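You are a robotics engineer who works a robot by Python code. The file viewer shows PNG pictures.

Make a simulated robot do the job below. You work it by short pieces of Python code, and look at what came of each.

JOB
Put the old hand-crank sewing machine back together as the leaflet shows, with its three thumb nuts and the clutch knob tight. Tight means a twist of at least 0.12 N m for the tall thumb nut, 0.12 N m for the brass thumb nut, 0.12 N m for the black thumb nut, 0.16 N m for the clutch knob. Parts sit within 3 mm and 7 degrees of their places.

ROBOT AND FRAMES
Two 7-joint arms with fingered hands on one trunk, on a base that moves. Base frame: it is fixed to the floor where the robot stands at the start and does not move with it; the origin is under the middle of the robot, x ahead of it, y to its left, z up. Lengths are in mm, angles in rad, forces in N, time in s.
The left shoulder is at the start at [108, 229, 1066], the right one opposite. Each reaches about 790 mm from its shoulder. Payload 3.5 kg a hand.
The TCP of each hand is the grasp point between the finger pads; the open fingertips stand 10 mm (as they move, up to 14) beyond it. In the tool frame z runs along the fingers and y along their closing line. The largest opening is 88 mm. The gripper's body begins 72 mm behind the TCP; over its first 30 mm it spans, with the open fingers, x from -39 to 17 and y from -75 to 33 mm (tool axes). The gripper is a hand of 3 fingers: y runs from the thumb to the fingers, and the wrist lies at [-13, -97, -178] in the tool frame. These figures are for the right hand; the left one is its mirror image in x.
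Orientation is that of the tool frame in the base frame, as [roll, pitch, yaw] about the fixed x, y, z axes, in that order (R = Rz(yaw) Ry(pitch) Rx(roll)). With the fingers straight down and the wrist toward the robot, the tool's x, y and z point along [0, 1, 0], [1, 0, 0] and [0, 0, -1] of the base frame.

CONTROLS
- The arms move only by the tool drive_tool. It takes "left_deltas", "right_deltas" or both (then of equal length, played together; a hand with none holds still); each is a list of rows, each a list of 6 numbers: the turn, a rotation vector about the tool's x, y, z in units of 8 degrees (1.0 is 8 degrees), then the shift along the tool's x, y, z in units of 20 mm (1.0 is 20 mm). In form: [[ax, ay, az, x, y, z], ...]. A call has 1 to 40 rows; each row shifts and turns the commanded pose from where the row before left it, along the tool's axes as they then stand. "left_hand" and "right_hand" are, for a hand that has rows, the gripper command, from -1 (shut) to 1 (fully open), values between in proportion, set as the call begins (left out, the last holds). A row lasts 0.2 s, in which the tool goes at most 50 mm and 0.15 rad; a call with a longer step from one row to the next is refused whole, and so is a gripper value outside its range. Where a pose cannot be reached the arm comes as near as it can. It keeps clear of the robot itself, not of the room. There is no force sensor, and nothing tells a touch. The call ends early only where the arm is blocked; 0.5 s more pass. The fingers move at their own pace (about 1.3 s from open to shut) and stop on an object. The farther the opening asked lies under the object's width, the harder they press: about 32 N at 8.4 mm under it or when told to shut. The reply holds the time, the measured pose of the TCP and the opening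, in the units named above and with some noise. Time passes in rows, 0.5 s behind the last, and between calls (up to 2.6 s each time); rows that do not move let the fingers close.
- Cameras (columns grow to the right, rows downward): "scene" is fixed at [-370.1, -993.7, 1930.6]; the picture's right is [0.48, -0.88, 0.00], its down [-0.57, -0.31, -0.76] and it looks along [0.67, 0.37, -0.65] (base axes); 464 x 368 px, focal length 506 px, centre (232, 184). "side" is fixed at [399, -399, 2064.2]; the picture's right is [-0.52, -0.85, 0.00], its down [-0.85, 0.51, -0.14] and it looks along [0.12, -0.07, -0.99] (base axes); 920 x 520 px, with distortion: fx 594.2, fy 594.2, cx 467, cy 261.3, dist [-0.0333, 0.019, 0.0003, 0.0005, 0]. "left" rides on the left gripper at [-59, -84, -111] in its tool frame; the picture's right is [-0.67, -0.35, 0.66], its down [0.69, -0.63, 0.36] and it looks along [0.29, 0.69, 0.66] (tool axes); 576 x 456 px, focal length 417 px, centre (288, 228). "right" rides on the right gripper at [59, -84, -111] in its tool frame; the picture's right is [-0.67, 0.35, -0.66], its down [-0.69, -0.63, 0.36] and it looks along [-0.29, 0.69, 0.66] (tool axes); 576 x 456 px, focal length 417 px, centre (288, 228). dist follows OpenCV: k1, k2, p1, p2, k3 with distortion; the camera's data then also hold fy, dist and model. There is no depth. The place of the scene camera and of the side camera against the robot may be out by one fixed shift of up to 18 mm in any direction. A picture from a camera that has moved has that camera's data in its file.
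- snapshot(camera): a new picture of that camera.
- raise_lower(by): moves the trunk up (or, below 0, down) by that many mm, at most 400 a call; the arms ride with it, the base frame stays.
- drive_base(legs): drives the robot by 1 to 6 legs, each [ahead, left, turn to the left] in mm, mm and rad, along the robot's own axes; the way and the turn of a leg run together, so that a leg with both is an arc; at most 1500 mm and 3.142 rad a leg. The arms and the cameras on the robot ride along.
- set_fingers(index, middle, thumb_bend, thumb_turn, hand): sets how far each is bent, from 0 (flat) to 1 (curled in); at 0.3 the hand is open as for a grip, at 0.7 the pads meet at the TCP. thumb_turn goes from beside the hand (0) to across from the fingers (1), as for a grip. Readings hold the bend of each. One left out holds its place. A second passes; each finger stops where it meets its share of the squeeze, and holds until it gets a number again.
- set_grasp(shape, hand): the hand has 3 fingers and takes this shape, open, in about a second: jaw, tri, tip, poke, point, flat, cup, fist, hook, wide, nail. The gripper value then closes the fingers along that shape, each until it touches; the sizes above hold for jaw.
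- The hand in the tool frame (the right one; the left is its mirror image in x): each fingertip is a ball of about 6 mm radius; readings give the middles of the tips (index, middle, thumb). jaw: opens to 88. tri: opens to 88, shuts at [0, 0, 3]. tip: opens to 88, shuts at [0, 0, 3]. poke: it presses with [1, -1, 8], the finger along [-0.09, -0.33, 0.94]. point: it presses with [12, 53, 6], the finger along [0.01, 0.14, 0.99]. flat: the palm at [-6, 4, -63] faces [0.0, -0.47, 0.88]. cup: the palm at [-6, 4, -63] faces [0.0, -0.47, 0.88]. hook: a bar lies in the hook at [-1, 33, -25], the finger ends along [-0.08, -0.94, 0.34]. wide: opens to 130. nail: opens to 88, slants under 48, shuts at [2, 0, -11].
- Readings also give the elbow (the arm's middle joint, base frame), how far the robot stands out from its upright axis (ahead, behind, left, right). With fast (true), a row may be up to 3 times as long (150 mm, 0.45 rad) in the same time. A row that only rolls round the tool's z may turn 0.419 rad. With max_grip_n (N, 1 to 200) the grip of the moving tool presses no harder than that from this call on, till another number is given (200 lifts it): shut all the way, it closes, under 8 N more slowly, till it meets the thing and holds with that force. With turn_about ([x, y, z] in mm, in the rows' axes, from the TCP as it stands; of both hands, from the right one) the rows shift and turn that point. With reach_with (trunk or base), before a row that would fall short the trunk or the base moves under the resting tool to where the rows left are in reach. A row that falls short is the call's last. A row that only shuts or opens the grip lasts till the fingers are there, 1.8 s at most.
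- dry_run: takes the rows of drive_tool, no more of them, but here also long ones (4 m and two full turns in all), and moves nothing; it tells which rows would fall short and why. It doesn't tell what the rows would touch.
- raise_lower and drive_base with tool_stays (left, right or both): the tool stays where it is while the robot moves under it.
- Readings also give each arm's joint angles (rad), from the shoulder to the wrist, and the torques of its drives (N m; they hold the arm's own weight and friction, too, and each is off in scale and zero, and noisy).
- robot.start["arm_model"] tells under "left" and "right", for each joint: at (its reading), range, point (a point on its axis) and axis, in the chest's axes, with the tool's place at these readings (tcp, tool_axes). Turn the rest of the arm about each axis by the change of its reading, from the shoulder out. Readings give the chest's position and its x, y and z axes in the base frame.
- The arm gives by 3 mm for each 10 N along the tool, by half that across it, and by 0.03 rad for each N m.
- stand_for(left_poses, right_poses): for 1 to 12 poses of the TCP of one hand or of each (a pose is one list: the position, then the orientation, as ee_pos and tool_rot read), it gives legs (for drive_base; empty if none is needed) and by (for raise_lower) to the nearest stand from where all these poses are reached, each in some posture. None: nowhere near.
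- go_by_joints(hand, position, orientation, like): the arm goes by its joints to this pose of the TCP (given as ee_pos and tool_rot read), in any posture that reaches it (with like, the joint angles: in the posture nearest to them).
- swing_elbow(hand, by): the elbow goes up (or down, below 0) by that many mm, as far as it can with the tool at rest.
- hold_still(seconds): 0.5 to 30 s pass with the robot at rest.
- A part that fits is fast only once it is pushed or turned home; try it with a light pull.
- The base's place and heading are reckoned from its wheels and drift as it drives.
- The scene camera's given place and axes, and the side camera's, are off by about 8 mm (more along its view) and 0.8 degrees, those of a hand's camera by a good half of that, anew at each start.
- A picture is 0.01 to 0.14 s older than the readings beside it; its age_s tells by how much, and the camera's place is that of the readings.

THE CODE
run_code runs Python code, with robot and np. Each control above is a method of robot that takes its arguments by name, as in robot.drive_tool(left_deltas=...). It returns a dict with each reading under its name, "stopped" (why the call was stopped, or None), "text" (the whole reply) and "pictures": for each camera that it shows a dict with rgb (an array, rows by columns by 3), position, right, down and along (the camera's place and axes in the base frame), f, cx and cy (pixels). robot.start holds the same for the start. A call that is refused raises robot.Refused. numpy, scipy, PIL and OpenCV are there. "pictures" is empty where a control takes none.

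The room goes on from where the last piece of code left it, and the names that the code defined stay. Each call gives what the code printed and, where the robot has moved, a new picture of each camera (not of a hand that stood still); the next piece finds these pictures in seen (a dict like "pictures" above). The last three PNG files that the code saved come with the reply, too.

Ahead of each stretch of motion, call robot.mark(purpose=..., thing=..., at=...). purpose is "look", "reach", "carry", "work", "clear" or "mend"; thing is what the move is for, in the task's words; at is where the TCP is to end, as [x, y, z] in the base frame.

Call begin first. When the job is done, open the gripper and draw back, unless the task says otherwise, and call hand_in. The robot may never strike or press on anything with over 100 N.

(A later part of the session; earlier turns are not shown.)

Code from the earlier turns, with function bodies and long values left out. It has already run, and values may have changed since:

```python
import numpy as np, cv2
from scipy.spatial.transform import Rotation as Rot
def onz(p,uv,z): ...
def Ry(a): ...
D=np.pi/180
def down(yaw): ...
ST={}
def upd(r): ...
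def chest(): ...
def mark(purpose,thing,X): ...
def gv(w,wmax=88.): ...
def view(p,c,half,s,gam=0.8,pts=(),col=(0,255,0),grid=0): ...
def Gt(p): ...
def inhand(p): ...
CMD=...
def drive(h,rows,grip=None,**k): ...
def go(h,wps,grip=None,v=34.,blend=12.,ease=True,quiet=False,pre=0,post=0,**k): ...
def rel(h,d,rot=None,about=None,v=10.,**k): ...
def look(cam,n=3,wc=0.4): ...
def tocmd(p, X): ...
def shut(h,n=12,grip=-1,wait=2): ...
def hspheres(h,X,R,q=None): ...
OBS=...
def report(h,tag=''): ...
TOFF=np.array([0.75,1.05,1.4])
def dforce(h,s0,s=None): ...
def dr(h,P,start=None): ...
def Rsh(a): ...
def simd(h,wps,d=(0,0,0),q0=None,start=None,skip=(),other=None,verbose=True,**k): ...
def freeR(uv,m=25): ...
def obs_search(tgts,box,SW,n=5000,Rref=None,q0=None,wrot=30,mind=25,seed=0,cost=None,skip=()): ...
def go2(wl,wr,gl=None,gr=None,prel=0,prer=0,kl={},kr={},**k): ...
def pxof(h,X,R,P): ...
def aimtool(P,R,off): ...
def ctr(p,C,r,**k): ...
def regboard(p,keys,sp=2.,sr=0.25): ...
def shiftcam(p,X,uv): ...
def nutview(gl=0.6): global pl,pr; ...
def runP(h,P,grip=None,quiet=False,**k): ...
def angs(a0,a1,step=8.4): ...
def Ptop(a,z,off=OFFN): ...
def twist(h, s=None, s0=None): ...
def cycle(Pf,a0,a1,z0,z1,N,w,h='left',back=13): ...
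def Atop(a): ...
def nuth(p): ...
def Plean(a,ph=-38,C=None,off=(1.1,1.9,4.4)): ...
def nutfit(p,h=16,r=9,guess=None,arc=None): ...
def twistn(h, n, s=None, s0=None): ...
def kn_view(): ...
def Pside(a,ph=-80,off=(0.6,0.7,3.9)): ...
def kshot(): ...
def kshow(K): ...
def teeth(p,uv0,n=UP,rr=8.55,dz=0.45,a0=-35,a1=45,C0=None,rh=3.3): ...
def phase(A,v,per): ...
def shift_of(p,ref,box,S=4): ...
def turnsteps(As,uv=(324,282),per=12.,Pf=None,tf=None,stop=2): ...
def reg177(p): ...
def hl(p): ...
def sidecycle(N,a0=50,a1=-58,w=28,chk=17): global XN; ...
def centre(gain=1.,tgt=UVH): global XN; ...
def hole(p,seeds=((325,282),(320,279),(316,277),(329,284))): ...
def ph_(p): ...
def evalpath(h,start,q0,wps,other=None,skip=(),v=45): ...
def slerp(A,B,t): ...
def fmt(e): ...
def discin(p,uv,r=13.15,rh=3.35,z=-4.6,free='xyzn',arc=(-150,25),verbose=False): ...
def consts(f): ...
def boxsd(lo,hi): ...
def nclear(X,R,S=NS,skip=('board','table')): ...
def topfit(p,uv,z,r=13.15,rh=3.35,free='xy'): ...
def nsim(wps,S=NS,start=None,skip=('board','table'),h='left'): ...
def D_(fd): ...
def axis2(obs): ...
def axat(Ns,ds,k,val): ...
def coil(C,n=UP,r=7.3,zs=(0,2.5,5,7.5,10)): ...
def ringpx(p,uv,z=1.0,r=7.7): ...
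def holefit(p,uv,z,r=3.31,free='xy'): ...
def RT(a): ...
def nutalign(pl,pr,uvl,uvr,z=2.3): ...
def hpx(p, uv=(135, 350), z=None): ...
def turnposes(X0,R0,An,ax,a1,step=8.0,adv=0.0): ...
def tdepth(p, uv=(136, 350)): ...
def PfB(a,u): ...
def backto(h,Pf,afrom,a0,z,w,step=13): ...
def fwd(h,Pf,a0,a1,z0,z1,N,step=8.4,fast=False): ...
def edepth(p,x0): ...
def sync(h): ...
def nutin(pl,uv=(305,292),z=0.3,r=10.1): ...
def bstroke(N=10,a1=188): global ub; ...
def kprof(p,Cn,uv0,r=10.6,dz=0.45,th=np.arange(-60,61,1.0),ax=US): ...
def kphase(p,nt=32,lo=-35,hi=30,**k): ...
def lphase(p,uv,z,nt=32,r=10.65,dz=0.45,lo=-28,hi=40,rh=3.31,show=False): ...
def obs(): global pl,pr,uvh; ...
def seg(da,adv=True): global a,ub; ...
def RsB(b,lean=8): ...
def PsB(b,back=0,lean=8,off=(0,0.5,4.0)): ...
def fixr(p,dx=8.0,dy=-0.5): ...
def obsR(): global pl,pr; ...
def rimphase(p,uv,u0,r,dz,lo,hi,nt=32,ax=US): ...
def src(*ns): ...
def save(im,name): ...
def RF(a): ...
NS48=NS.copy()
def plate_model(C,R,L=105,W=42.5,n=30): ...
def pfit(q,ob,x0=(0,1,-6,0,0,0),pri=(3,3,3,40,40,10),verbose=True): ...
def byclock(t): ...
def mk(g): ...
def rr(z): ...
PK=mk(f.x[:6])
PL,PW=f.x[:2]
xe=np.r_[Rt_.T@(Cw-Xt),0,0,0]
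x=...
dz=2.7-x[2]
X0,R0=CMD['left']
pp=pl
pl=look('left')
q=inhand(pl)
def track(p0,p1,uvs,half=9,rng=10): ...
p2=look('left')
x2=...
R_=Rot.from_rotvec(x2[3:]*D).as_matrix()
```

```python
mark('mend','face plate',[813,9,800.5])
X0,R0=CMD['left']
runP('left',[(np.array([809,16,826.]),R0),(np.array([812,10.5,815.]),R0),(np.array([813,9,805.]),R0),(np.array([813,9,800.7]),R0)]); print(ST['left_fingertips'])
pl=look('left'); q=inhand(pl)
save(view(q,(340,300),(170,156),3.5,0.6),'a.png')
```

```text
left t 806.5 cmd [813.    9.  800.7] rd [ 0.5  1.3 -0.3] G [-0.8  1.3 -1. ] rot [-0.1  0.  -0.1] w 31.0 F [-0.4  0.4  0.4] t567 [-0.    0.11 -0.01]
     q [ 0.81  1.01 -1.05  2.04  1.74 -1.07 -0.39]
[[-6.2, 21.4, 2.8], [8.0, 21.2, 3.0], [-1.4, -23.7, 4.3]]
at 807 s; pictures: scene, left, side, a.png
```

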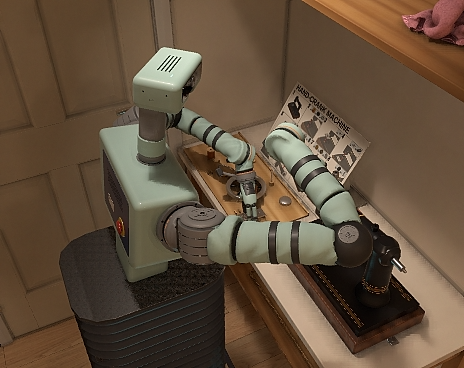

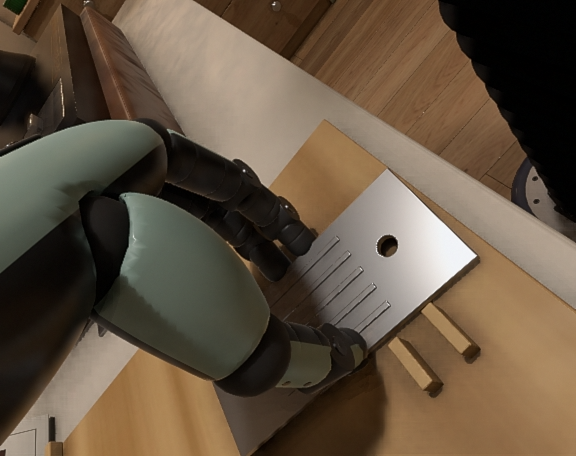

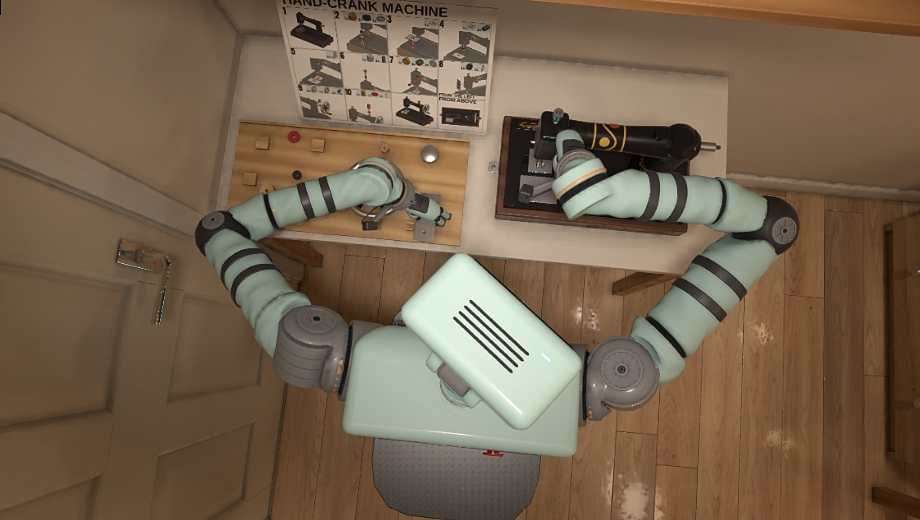

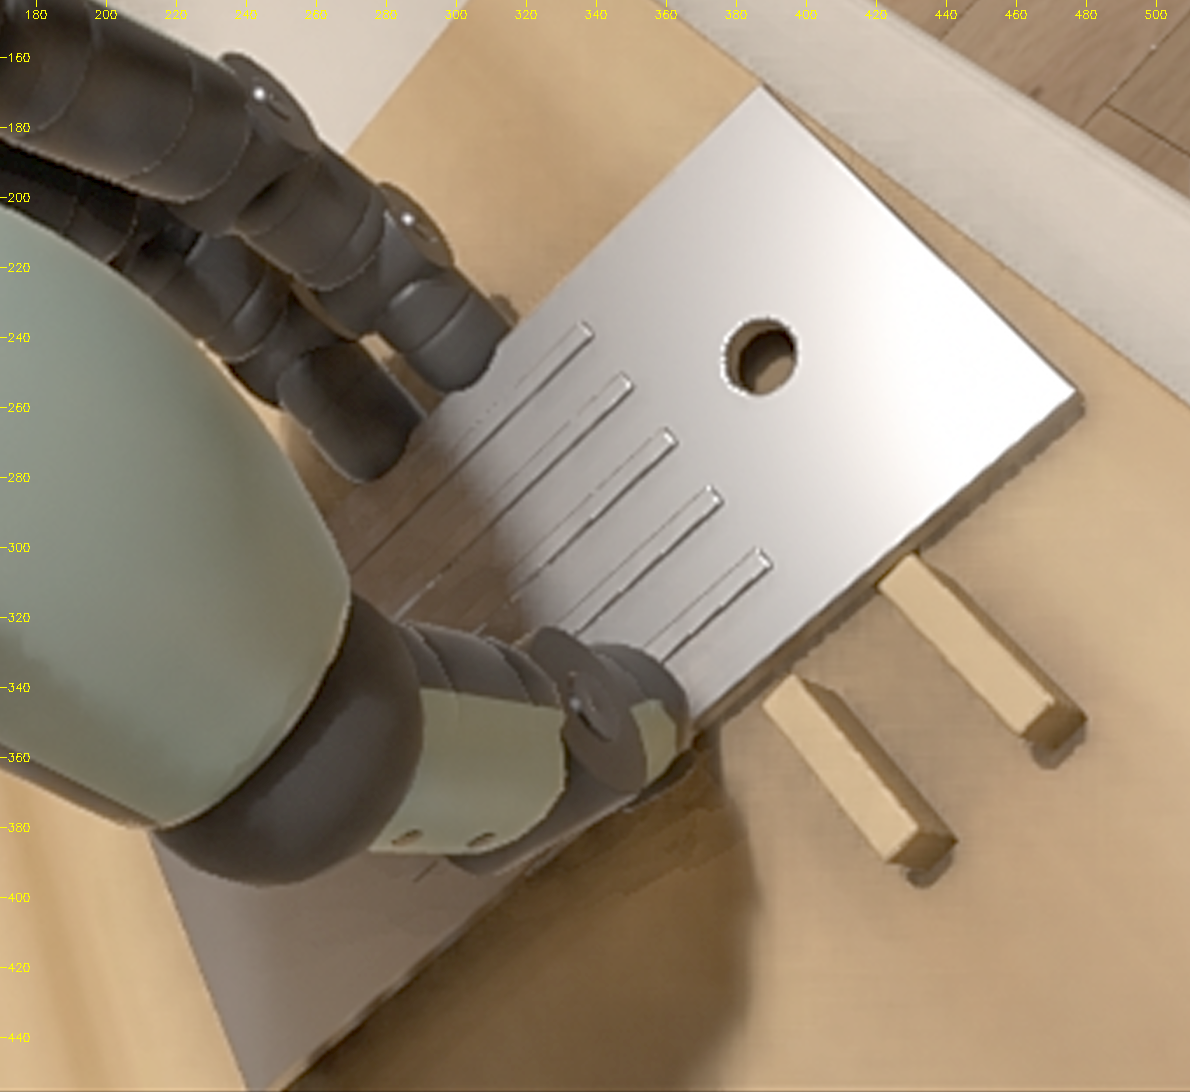

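```python
x3=pfit(q,{'a':(387.3,167.7),'b':(477.5,255),'h':(386.7,245.3),'r1':(338,237),'r2':(349.3,251.7),'r3':(361.7,267.7),'r4':(374.7,284.5),'r5':(388.7,302.7)},x0=x2,pri=(5,5,5,20,20,10))
R_=Rot.from_rotvec(x3[3:]*D).as_matrix(); Xt,Rt_=Gt(pl)
for xx in (-7,0,8):
    print(xx,[(x3[:3]+R_@np.array([xx-x3[0],s*PW/2,zz])).round(1).tolist() for s in(1,-1) for zz in (0,3)])
print(np.array(ST['left_fingertips'])+TOFF)
print('centre',Xt+Rt_@x3[:3],[(k,(Xt+Rt_@(x3[:3]+R_@(np.array(PK[k])+[0,0,3]))).round(1)) for k in 'abcd'])
```

```text
[ 4.17 -4.51  5.65 -8.8   0.51 -1.3 ] [ 0.  -0.2 -0.   0.   0.3  0.2 -0.2  0.1  0.1  0.2 -0.1 -0.  -0.  -0.  -0.1 -0.3]
-7 [[-6.5, 17.2, 2.4], [-6.5, 17.6, 5.4], [-7.5, -25.7, 9.0], [-7.4, -25.2, 12.0]]
0 [[0.5, 17.0, 2.4], [0.5, 17.5, 5.3], [-0.5, -25.8, 9.0], [-0.4, -25.4, 12.0]]
8 [[8.5, 16.8, 2.3], [8.5, 17.3, 5.3], [7.5, -26.0, 8.9], [7.6, -25.6, 11.9]]
[[ -5.45  22.45   4.2 ]
 [  8.75  22.25   4.4 ]
 [ -0.65 -22.65   5.7 ]]
centre [817.55  13.77 794.67] [('a', array([762.9,  -3.1, 794.7])), ('b', array([766.9,  39.6, 788. ])), ('c', array([872.2,  29.7, 788.7])), ('d', array([868.2, -12.9, 795.4]))]
at 807 s; pictures: none, as the robot has not moved
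```

```python
drive('left',[[0]*6],grip=gv(52)); print(ST['left_width'],sync('left'))
X0,R0=CMD['left']; Ra=down(-95.4)
go('left',[(np.array([814.5,14,812.]),Ra)],v=8,quiet=True)
upd(robot.set_grasp(shape='nail',hand='left')); print(ST['left_width'],sync('left')); report('left')
pl=look('left'); q=inhand(pl)
save(view(q,(360,300),(170,156),3.5,0.6),'a.png')
```

```text
52.5 (array([ 0.3,  0.1, -0.3]), array([-0.,  0.,  0.]))
81.1 (array([-0.1, -0. ,  0.2]), array([-0., -0.,  0.]))
left t 809.8 cmd [814.4  14.  812.2] rd [-0.1  0.9  0.4] G [-0.4  1.  -0.5] rot [-0.1  0.1 -0.1] w 81.1 F [ 0.  -0.8 -0.4] t567 [ 0.   -0.04  0.01]
at 810 s; pictures: scene, left, side, a.png
```

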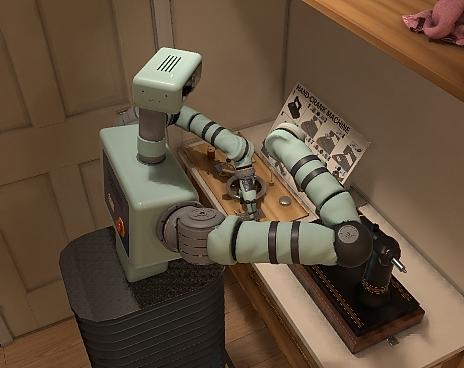

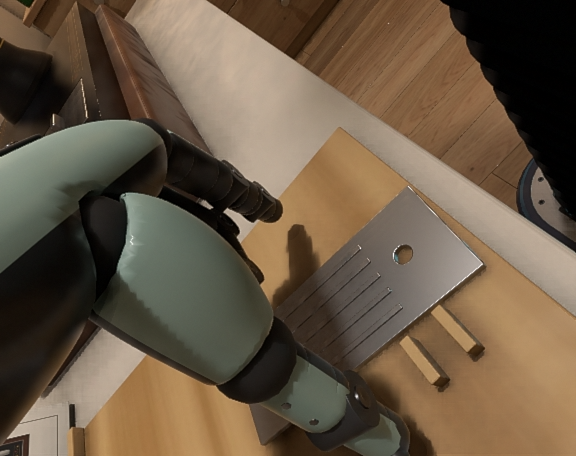

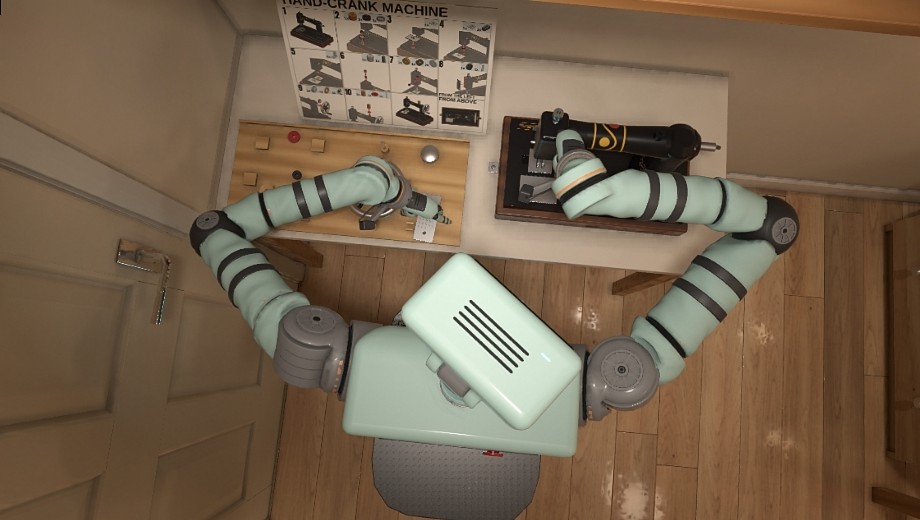

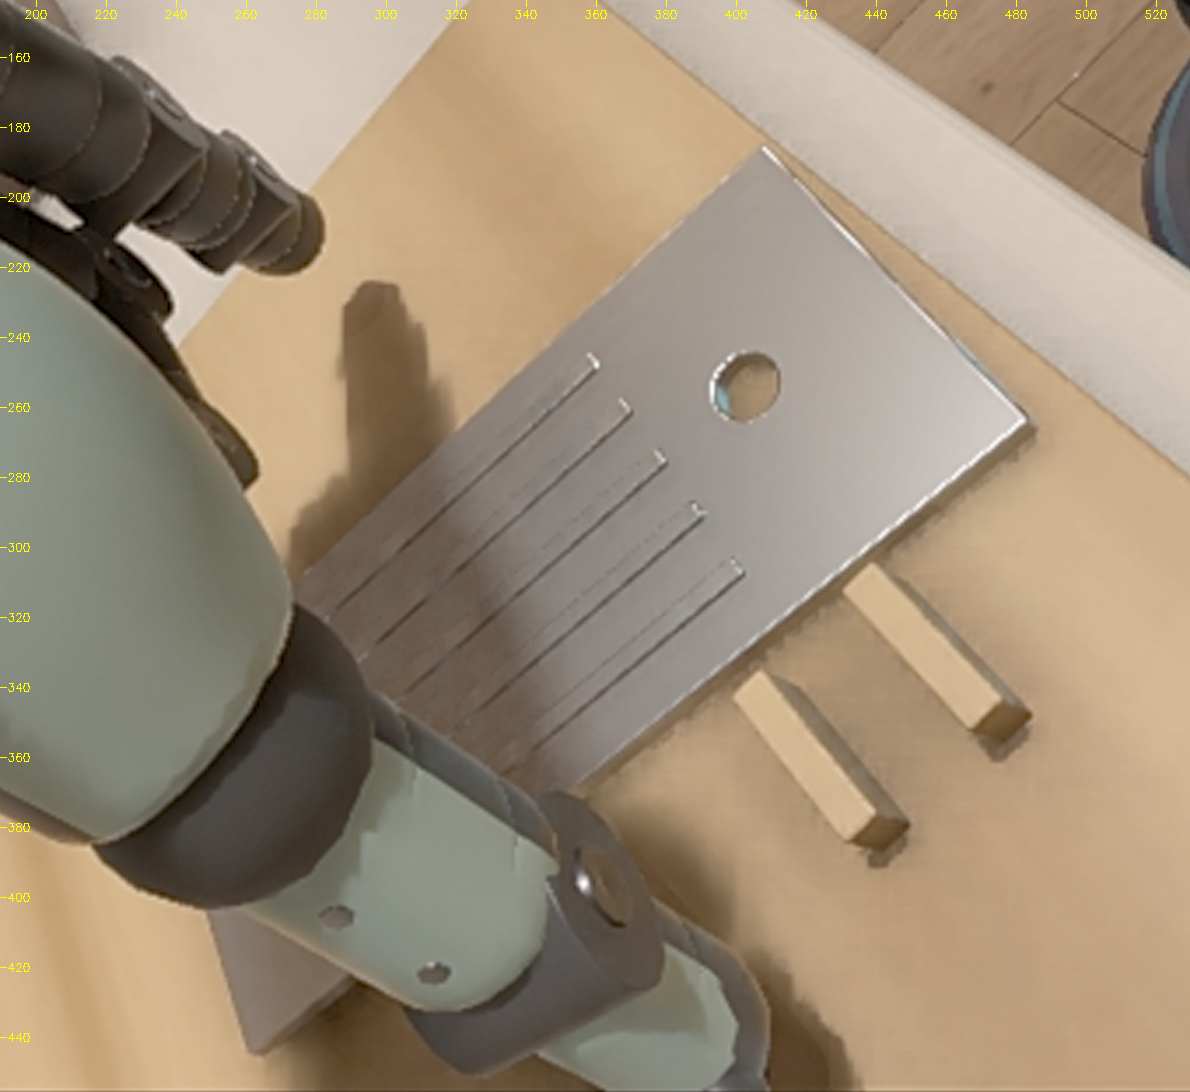

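```python
x=pfit(q,{'a':(408,185.3),'b':(483.3,263.3),'h':(402.5,254),'r1':(359,246.5),'r2':(368.7,259.7),'r3':(378.3,274.3),'r4':(389.3,289.3),'r5':(400.7,305.3),'c':(262.5,444)},x0=(3,0,20,0,0,0),pri=(5,5,5,0.4,0.4,10))
Xt,Rt_=Gt(pl); Cw=Xt+Rt_@x[:3]; Cc=tocmd(pl,Cw); print(Cw,Cc)
Ra=down(-95.4-x[5]); Xg=aimtool((Cw+Cc)/2,Ra,(2.2,1.0,0)); Xg[2]=785.0
print(nclear(Xg,Ra,NS48,('board','table','fplate')))
s0=ST.copy()
go('left',[(Xg+[0,0,14],Ra),(Xg,Ra)],grip=gv(46),v=8,blend=4,pre=2); print(dforce('left',s0),ST['left_fingertips'])
pp=pl; pl=look('left'); q=inhand(pl); Xt,Rt_=Gt(pl); xe=np.r_[Rt_.T@(Cw-Xt),0,0,0]; print(xe)
save(view(q,(330,280),(170,160),3.5,0.6,pts=[plate_model(xe[:3],np.eye(3),PL,PW),np.array(ST['left_fingertips'])+TOFF]),'a.png')
```

```text
[ 4.63 -0.17 21.46 -0.1  -0.18  0.09] [-0.7 -0.2 -0.4  0.1  0.2  0.5  0.6 -0.   0.1  0.   0.4 -0.4  0.  -0.2 -0.   0.  -0.3  0.1]
[818.86  14.28 790.66] [819.    13.68 790.69]
[(12.2, 'wheel', 9), (29.6, 'crank', 11), (98.8, 'base', 3)]
left t 812.6 cmd [816.8  15.2 785. ] rd [-1.5 -0.5  0.5] G [-0.2 -0.8  1. ] rot [-0.1  0.1  0. ] w 46.0 F [-0.2  0.   0.7] t567 [-0.05  0.02  0.02]
     elb [ 694.  353. 1020.] q [ 0.78  1.   -1.05  2.    1.72 -1.04 -0.42]
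[-0.1  0.9  1.1] [[0.2, 28.3, -10.5], [8.5, -2.9, -38.4], [-0.2, -30.1, -10.7]]
[ 2.54  0.28 -5.2   0.    0.    0.  ]
at 813 s; pictures: scene, left, side, a.png
```

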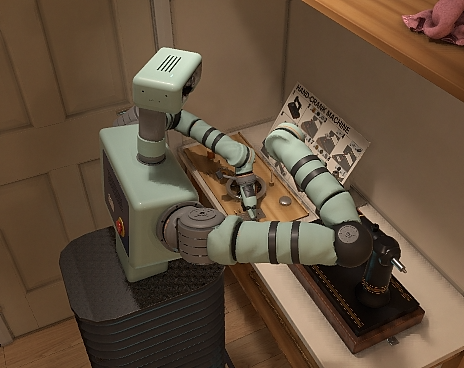

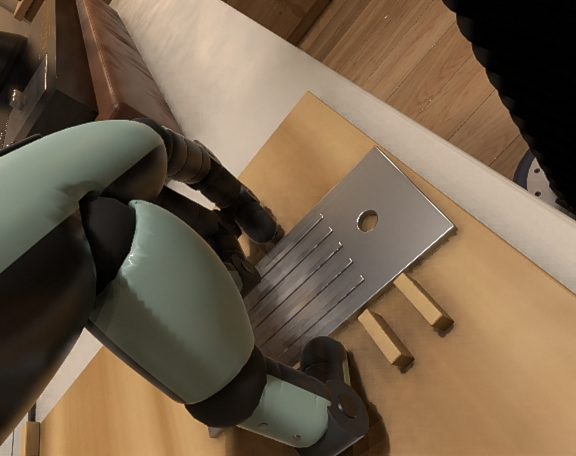

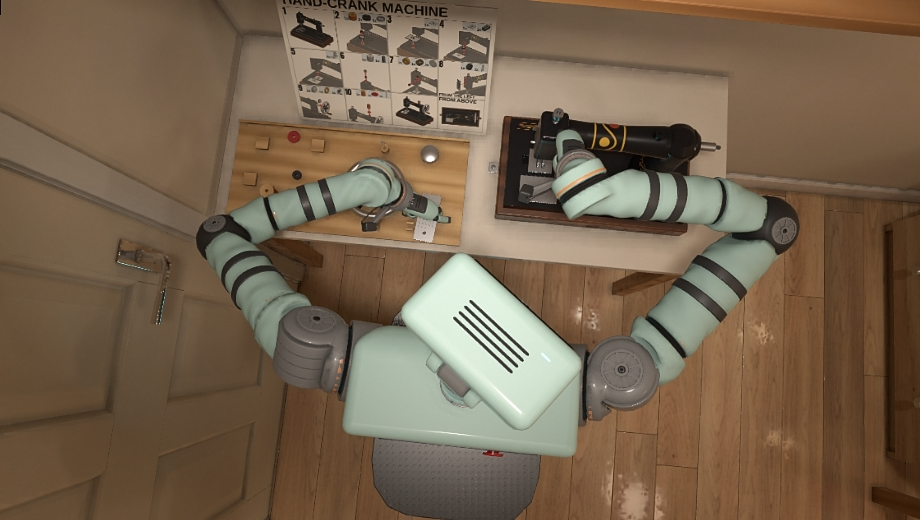

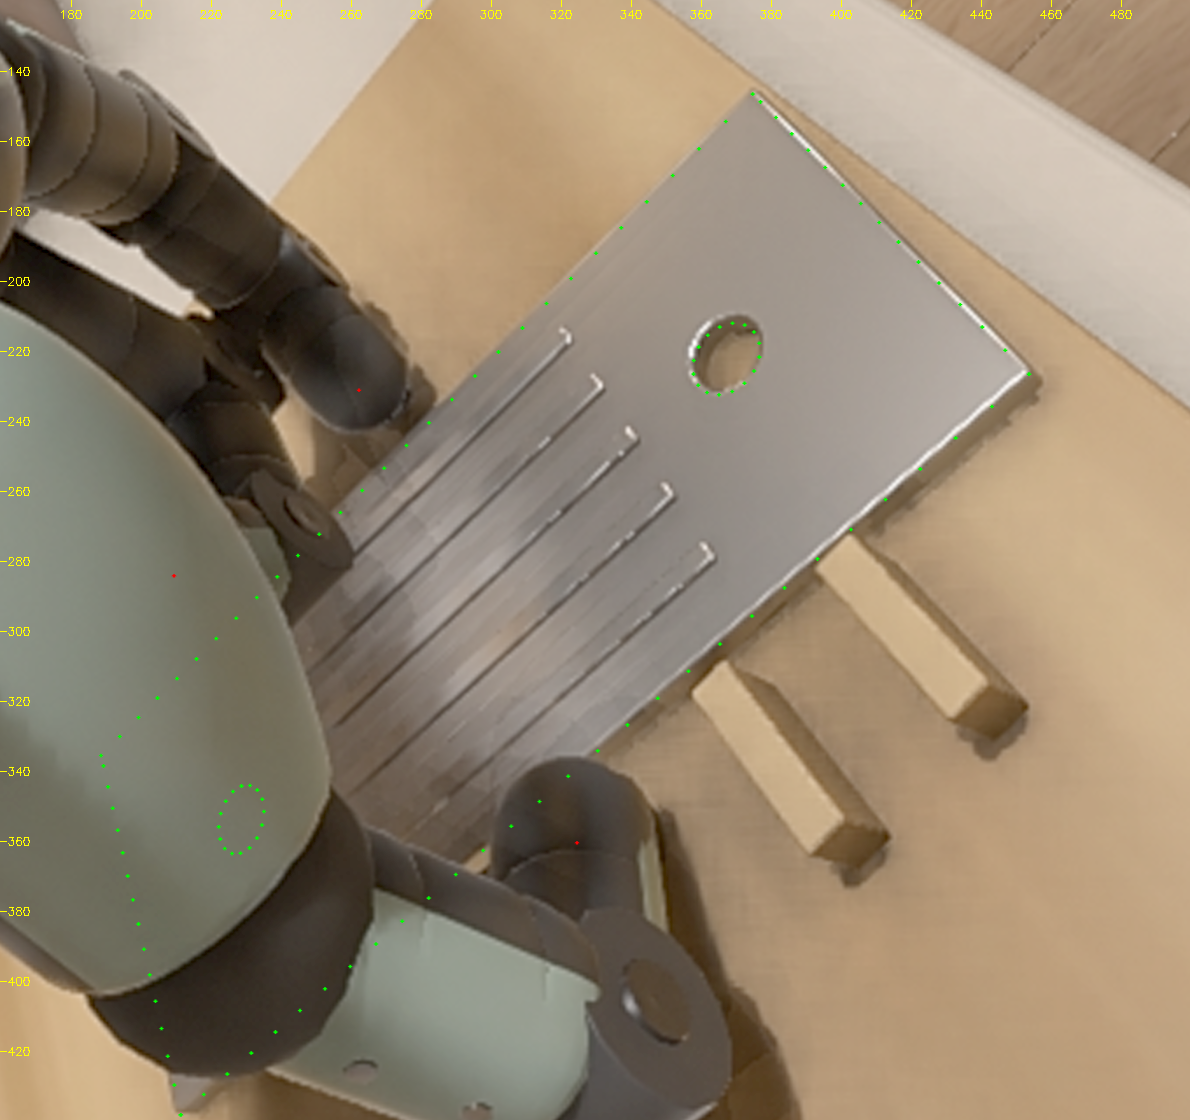

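```python
drive('left',[[0,0,0,0,0,0.09],[0,0,0,0,0,0.05]]+[[0]*6]*3,-1,max_grip_n=10); report('left'); print(ST['left_fingertips'])
X0,R0=CMD['left']
mark('carry','face plate',[945,-195,1002])
runP('left',[(X0+[0,0,3.5],R0),(X0+[0,-0.5,10],R0@Ry(-4*D)),(X0+[1,-3,18],R0@Ry(-10*D)),(X0+[3,-7,27],R0@Ry(-16*D)),(X0+[5,-11,34],R0@Ry(-20*D))]); print(ST['left_fingertips'])
pl=look('left'); q=inhand(pl)
save(view(q,(330,290),(170,160),3.5,0.6),'a.png')
```

```text
left t 813.8 cmd [816.8  15.2 782.2] rd [-0.3 -0.9  2. ] G [-0.1  1.   1.6] rot [-0.2  0.1  0.1] w 39.8 F [ 0.4 -0.8  4.2] t567 [-0.21 -0.44 -0.04]
[[-1.2, 25.5, -11.5], [7.8, -3.0, -43.9], [-1.1, -26.0, -12.0]]
left t 815.4 cmd [821.8   4.2 816.2] rd [0.5 1.  2.5] G [-1.2 -0.7  0.9] rot [-0.2  0.2  0.1] w 37.1 F [ 0.1 -0.6 -1.5] t567 [0.15 0.07 0.03]
     q [ 0.98  0.92 -1.11  1.78  2.22 -1.31 -0.36]
[[-1.3, 23.7, -10.0], [8.3, -2.3, -48.6], [0.0, -25.6, -11.5]]
at 815 s; pictures: scene, left, side, a.png
```

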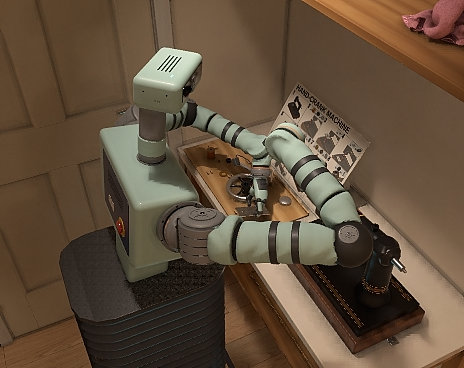

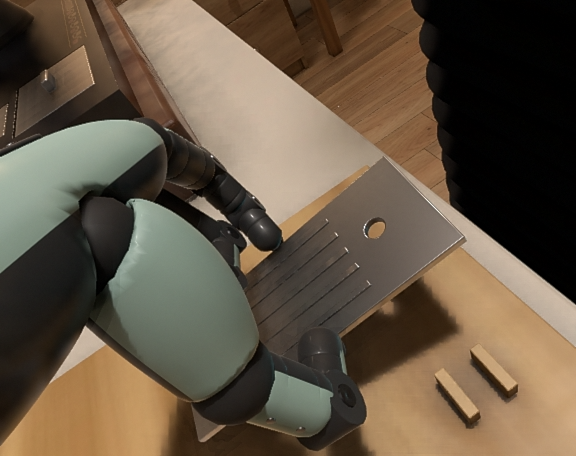

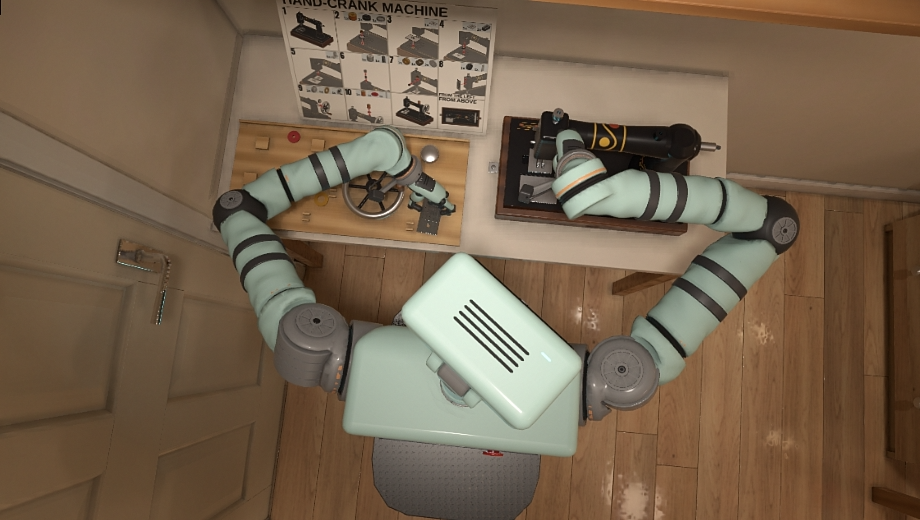

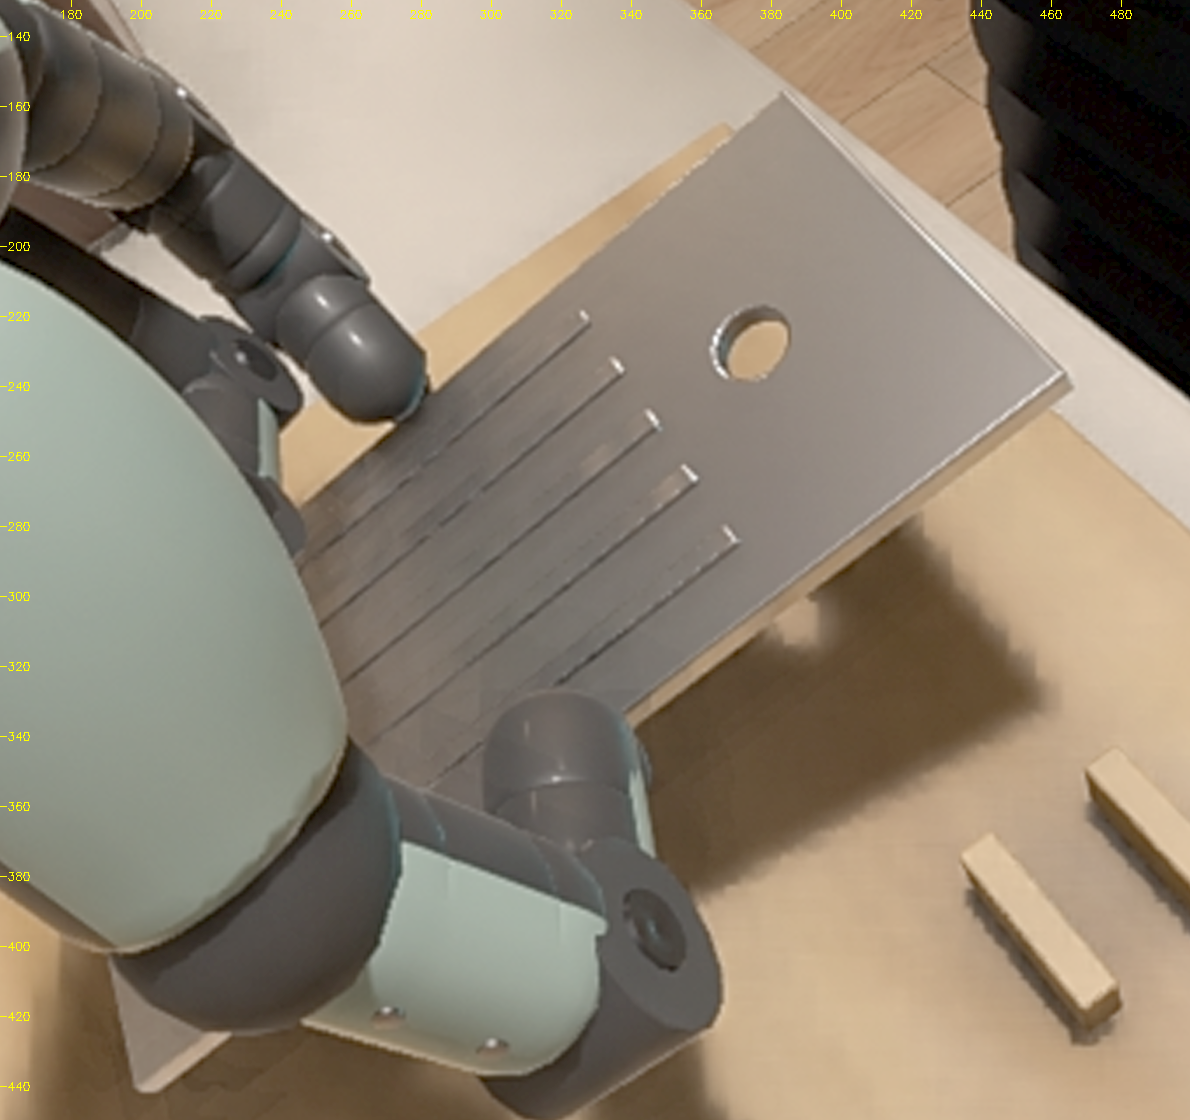

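```python
x=pfit(q,{'a':(383.3,155.7),'b':(463.7,236),'h':(374.2,227.5),'r1':(327,220),'r2':(336.3,234),'r3':(346.5,249),'r4':(357,264.5),'r5':(368.7,282.5),'c':(197.7,440)},x0=(2.5,0,-5.3,0,8,0))
Rp_=Rot.from_rotvec(x[3:]*D).as_matrix(); Mt=plate_model(x[:3],Rp_,PL,PW)
Rb=RF(-90)@Ry(-10*D); R0=CMD['left'][1]
wc=[(np.array([845.,-20,870]),slerp(R0,Rb,0.25)),(np.array([885.,-55,935]),slerp(R0,Rb,0.7)),(np.array([930.,-110,990]),Rb),(np.array([945.,-160,1002]),Rb)]
P3,Q3=simd('left',wc,skip=('fplate','board','table'),other=hspheres('right',*CMD['right']),blend=25)
print({k:round(min(OBS[k](X+Mt@R.T).min() for X,R in P3),1) for k in ('wheel','crank','knob','base','bed','head','fpin','pbar')})
print(np.round(Q3,2)[::2])
print(dr('left',P3)['text'][:200])
```

```text
[ 2.28 -0.83 -5.74 -0.3   6.65 -0.21] [ 0.4  0.1 -0.1  0.1  0.   0.5 -0.1 -0.1 -0.1 -0.3 -0.3 -0.4  0.   0.2  0.  -0.4  0.1  0.2]
left rows 24 err 0.0 dq 0.12 m 0.12 min|q6| 0.01 q [ 0.67  0.53 -0.8   1.85  2.64  0.17 -0.32] elb [694. 253. 925.] 
    clear [(21.7, 'crank', 9, 0), (23.9, 'head', 0, 23)] other 97
{'wheel': np.float64(45.8), 'crank': np.float64(46.9), 'knob': np.float64(60.7), 'base': np.float64(94.8), 'bed': np.float64(86.5), 'head': np.float64(35.1), 'fpin': np.float64(22.0), 'pbar': np.float64(56.8)}
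[[ 0.97  0.91 -1.1   1.76  2.24 -1.3  -0.36]
 [ 0.95  0.92 -1.06  1.72  2.35 -1.27 -0.36]
 [ 0.91  0.92 -1.    1.69  2.47 -1.22 -0.34]
 [ 0.86  0.92 -0.95  1.67  2.56 -1.16 -0.32]
 [ 0.8   0.92 -0.89  1.67  2.63 -1.07 -0.31]
 [ 0.73  0.9  -0.84  1.68  2.69 -0.96 -0.29]
 [ 0.66  0.89 -0.79  1.72  2.72 -0.83 -0.28]
 [ 0.6   0.86 -0.75  1.77  2.74 -0.67 -0.27]
 [ 0.56  0.81 -0.73  1.82  2.73 -0.47 -0.26]
 [ 0.54  0.74 -0.73  1.87  2.7  -0.23 -0.26]
 [ 0.54  0.66 -0.73  1.92  2.67  0.01 -0.28]
 [ 0.64  0.56 -0.79  1.87  2.64  0.15 -0.31]]
every row is in reach
left fingertips at the last pose, as now bent (base frame): [[697.0, -691.0, 1001.0], [698.0, -646.0, 986.0], [657.0, -660.0, 1000.0]]
at 815 s; pictures: scene, side
```

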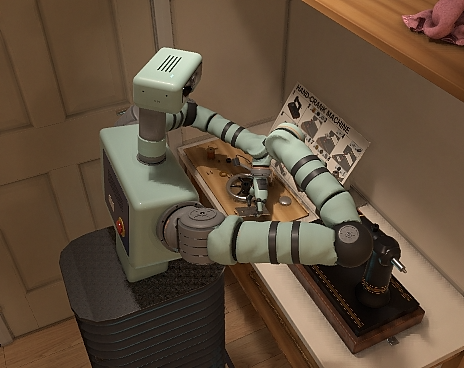

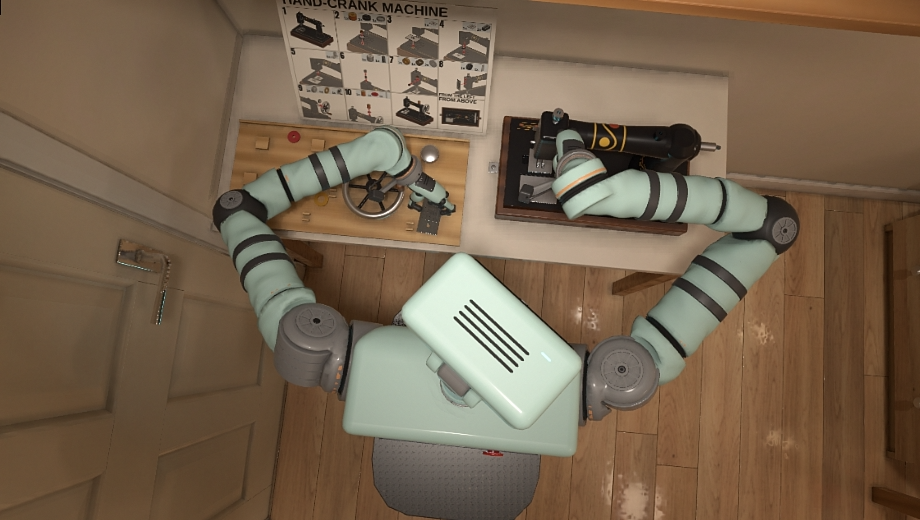

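```python
wc=[(np.array([845.,-20,870]),slerp(R0,Rb,0.25)),(np.array([885.,-55,935]),slerp(R0,Rb,0.68)),(np.array([928.,-108,988]),slerp(R0,Rb,0.95)),(np.array([944.,-152,1002]),Rb)]
go('left',wc,blend=25); print(ST['left_fingertips'])
pl=look('left'); pr=look('right'); q=inhand(pl)
save(view(q,(350,270),(190,180),3,0.6,pts=[Mt]),'a.png')
save(view(pr,(150,170),(140,120),4,0.6),'b.png')
```

```text
left t 820.4 cmd [ 944. -152. 1002.] rd [ 0.5 -1.5 -0.7] G [-0.7 -2.7 -2. ] rot [-0.1  0.   0. ] w 13.5 F [-0.3  0.2  0.5] t567 [ 0.01  0.02 -0.01]
     elb [703. 269. 948.] q [ 0.72  0.62 -0.89  1.87  2.22  0.23  0.14]
[[-1.8, 11.6, -10.4], [8.0, -3.1, -40.2], [-1.5, -15.2, -12.0]]
at 821 s; pictures: scene, left, side, a.png, b.png
```

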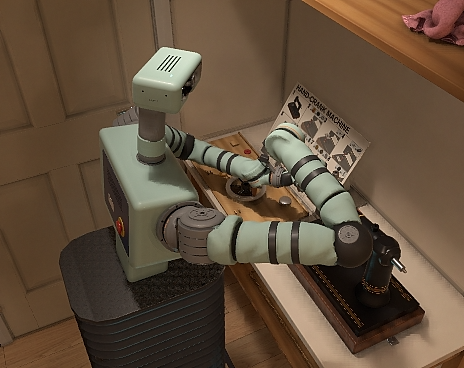

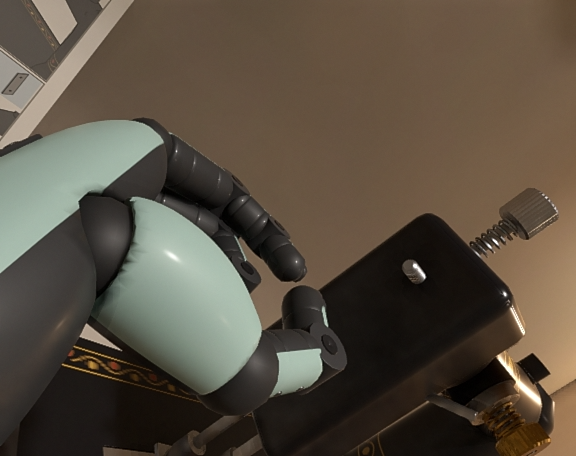

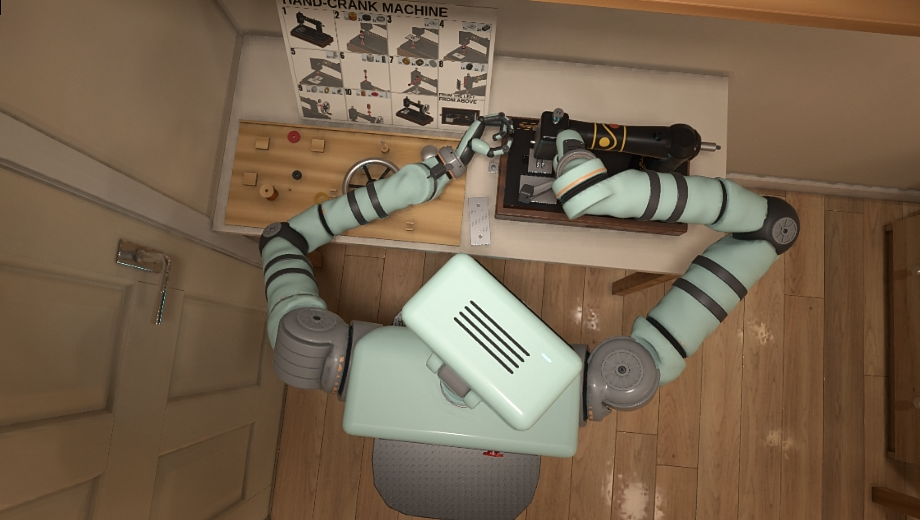

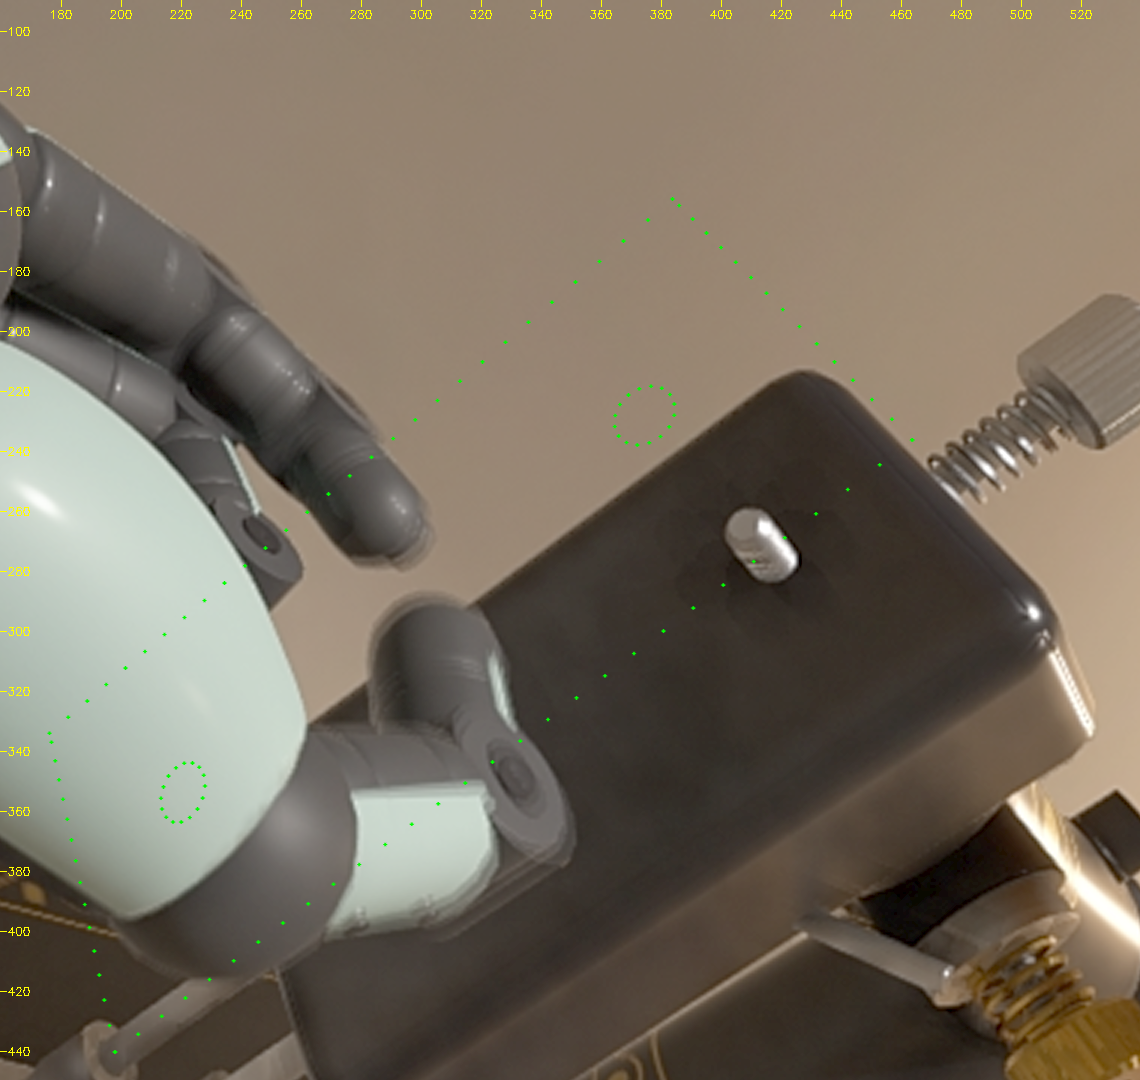

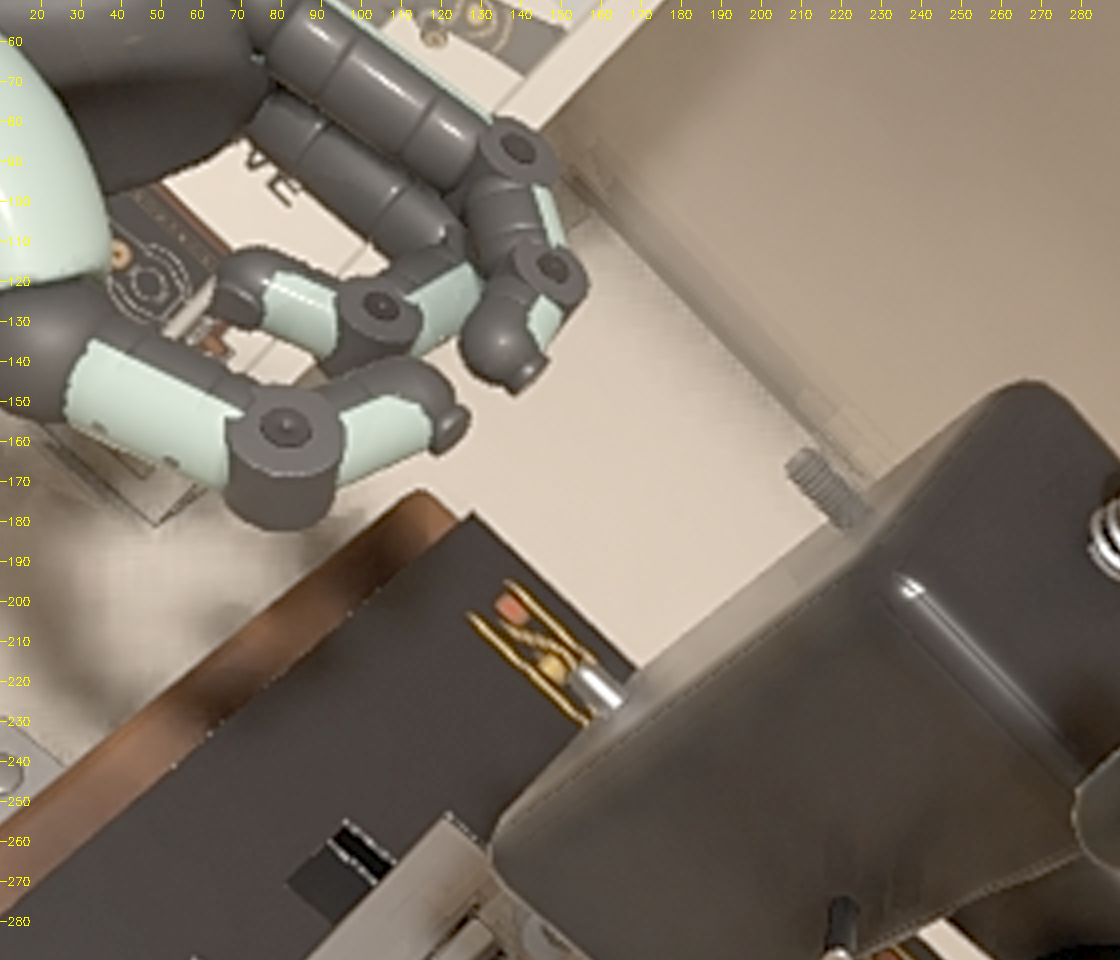

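```python
pd=look('side',6); ps=look('scene',6)
save(view(pd,(478,205),(60,55),9,0.8),'a.png')
for uv in [(467,198),(487.5,197.5),(490.5,244),(470.5,245.5)]: print(onz(pd,uv,782.3).round(1))
for nm,uv in [('base corner',(496,219)),('board corner',(460,245)),('table edge',(480,253)),('catch',(493,167))]: print(nm,onz(pd,uv,789 if nm=='board corner' else 779.3).round(1))
for k in ('base','bed','table','board'):
    f=OBS[k]; g=np.stack(np.meshgrid(np.arange(700,1100,2.),np.arange(-600,100,2.),np.arange(770,870,3.),indexing='ij'),-1).reshape(-1,3); m=f(g)<0
    print(k,g[m].min(0),g[m].max(0))
print(ST['stands out'],ST['robot x, y, heading'],chest()[0])
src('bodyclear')
```

```text
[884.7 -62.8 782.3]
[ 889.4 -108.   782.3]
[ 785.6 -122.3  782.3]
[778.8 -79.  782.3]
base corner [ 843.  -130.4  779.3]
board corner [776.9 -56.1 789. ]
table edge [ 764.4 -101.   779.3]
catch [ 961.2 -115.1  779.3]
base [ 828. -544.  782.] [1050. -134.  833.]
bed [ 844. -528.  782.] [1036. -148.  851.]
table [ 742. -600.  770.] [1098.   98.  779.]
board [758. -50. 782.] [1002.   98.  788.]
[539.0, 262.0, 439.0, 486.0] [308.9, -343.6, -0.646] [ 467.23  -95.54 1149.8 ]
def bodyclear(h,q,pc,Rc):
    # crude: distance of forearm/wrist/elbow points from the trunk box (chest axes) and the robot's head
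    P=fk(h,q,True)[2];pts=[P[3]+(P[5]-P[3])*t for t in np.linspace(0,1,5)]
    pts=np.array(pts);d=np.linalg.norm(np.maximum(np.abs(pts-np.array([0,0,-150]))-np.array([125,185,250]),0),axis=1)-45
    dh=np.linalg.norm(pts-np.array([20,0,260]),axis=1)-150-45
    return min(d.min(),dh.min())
at 821 s; pictures: a.png
```

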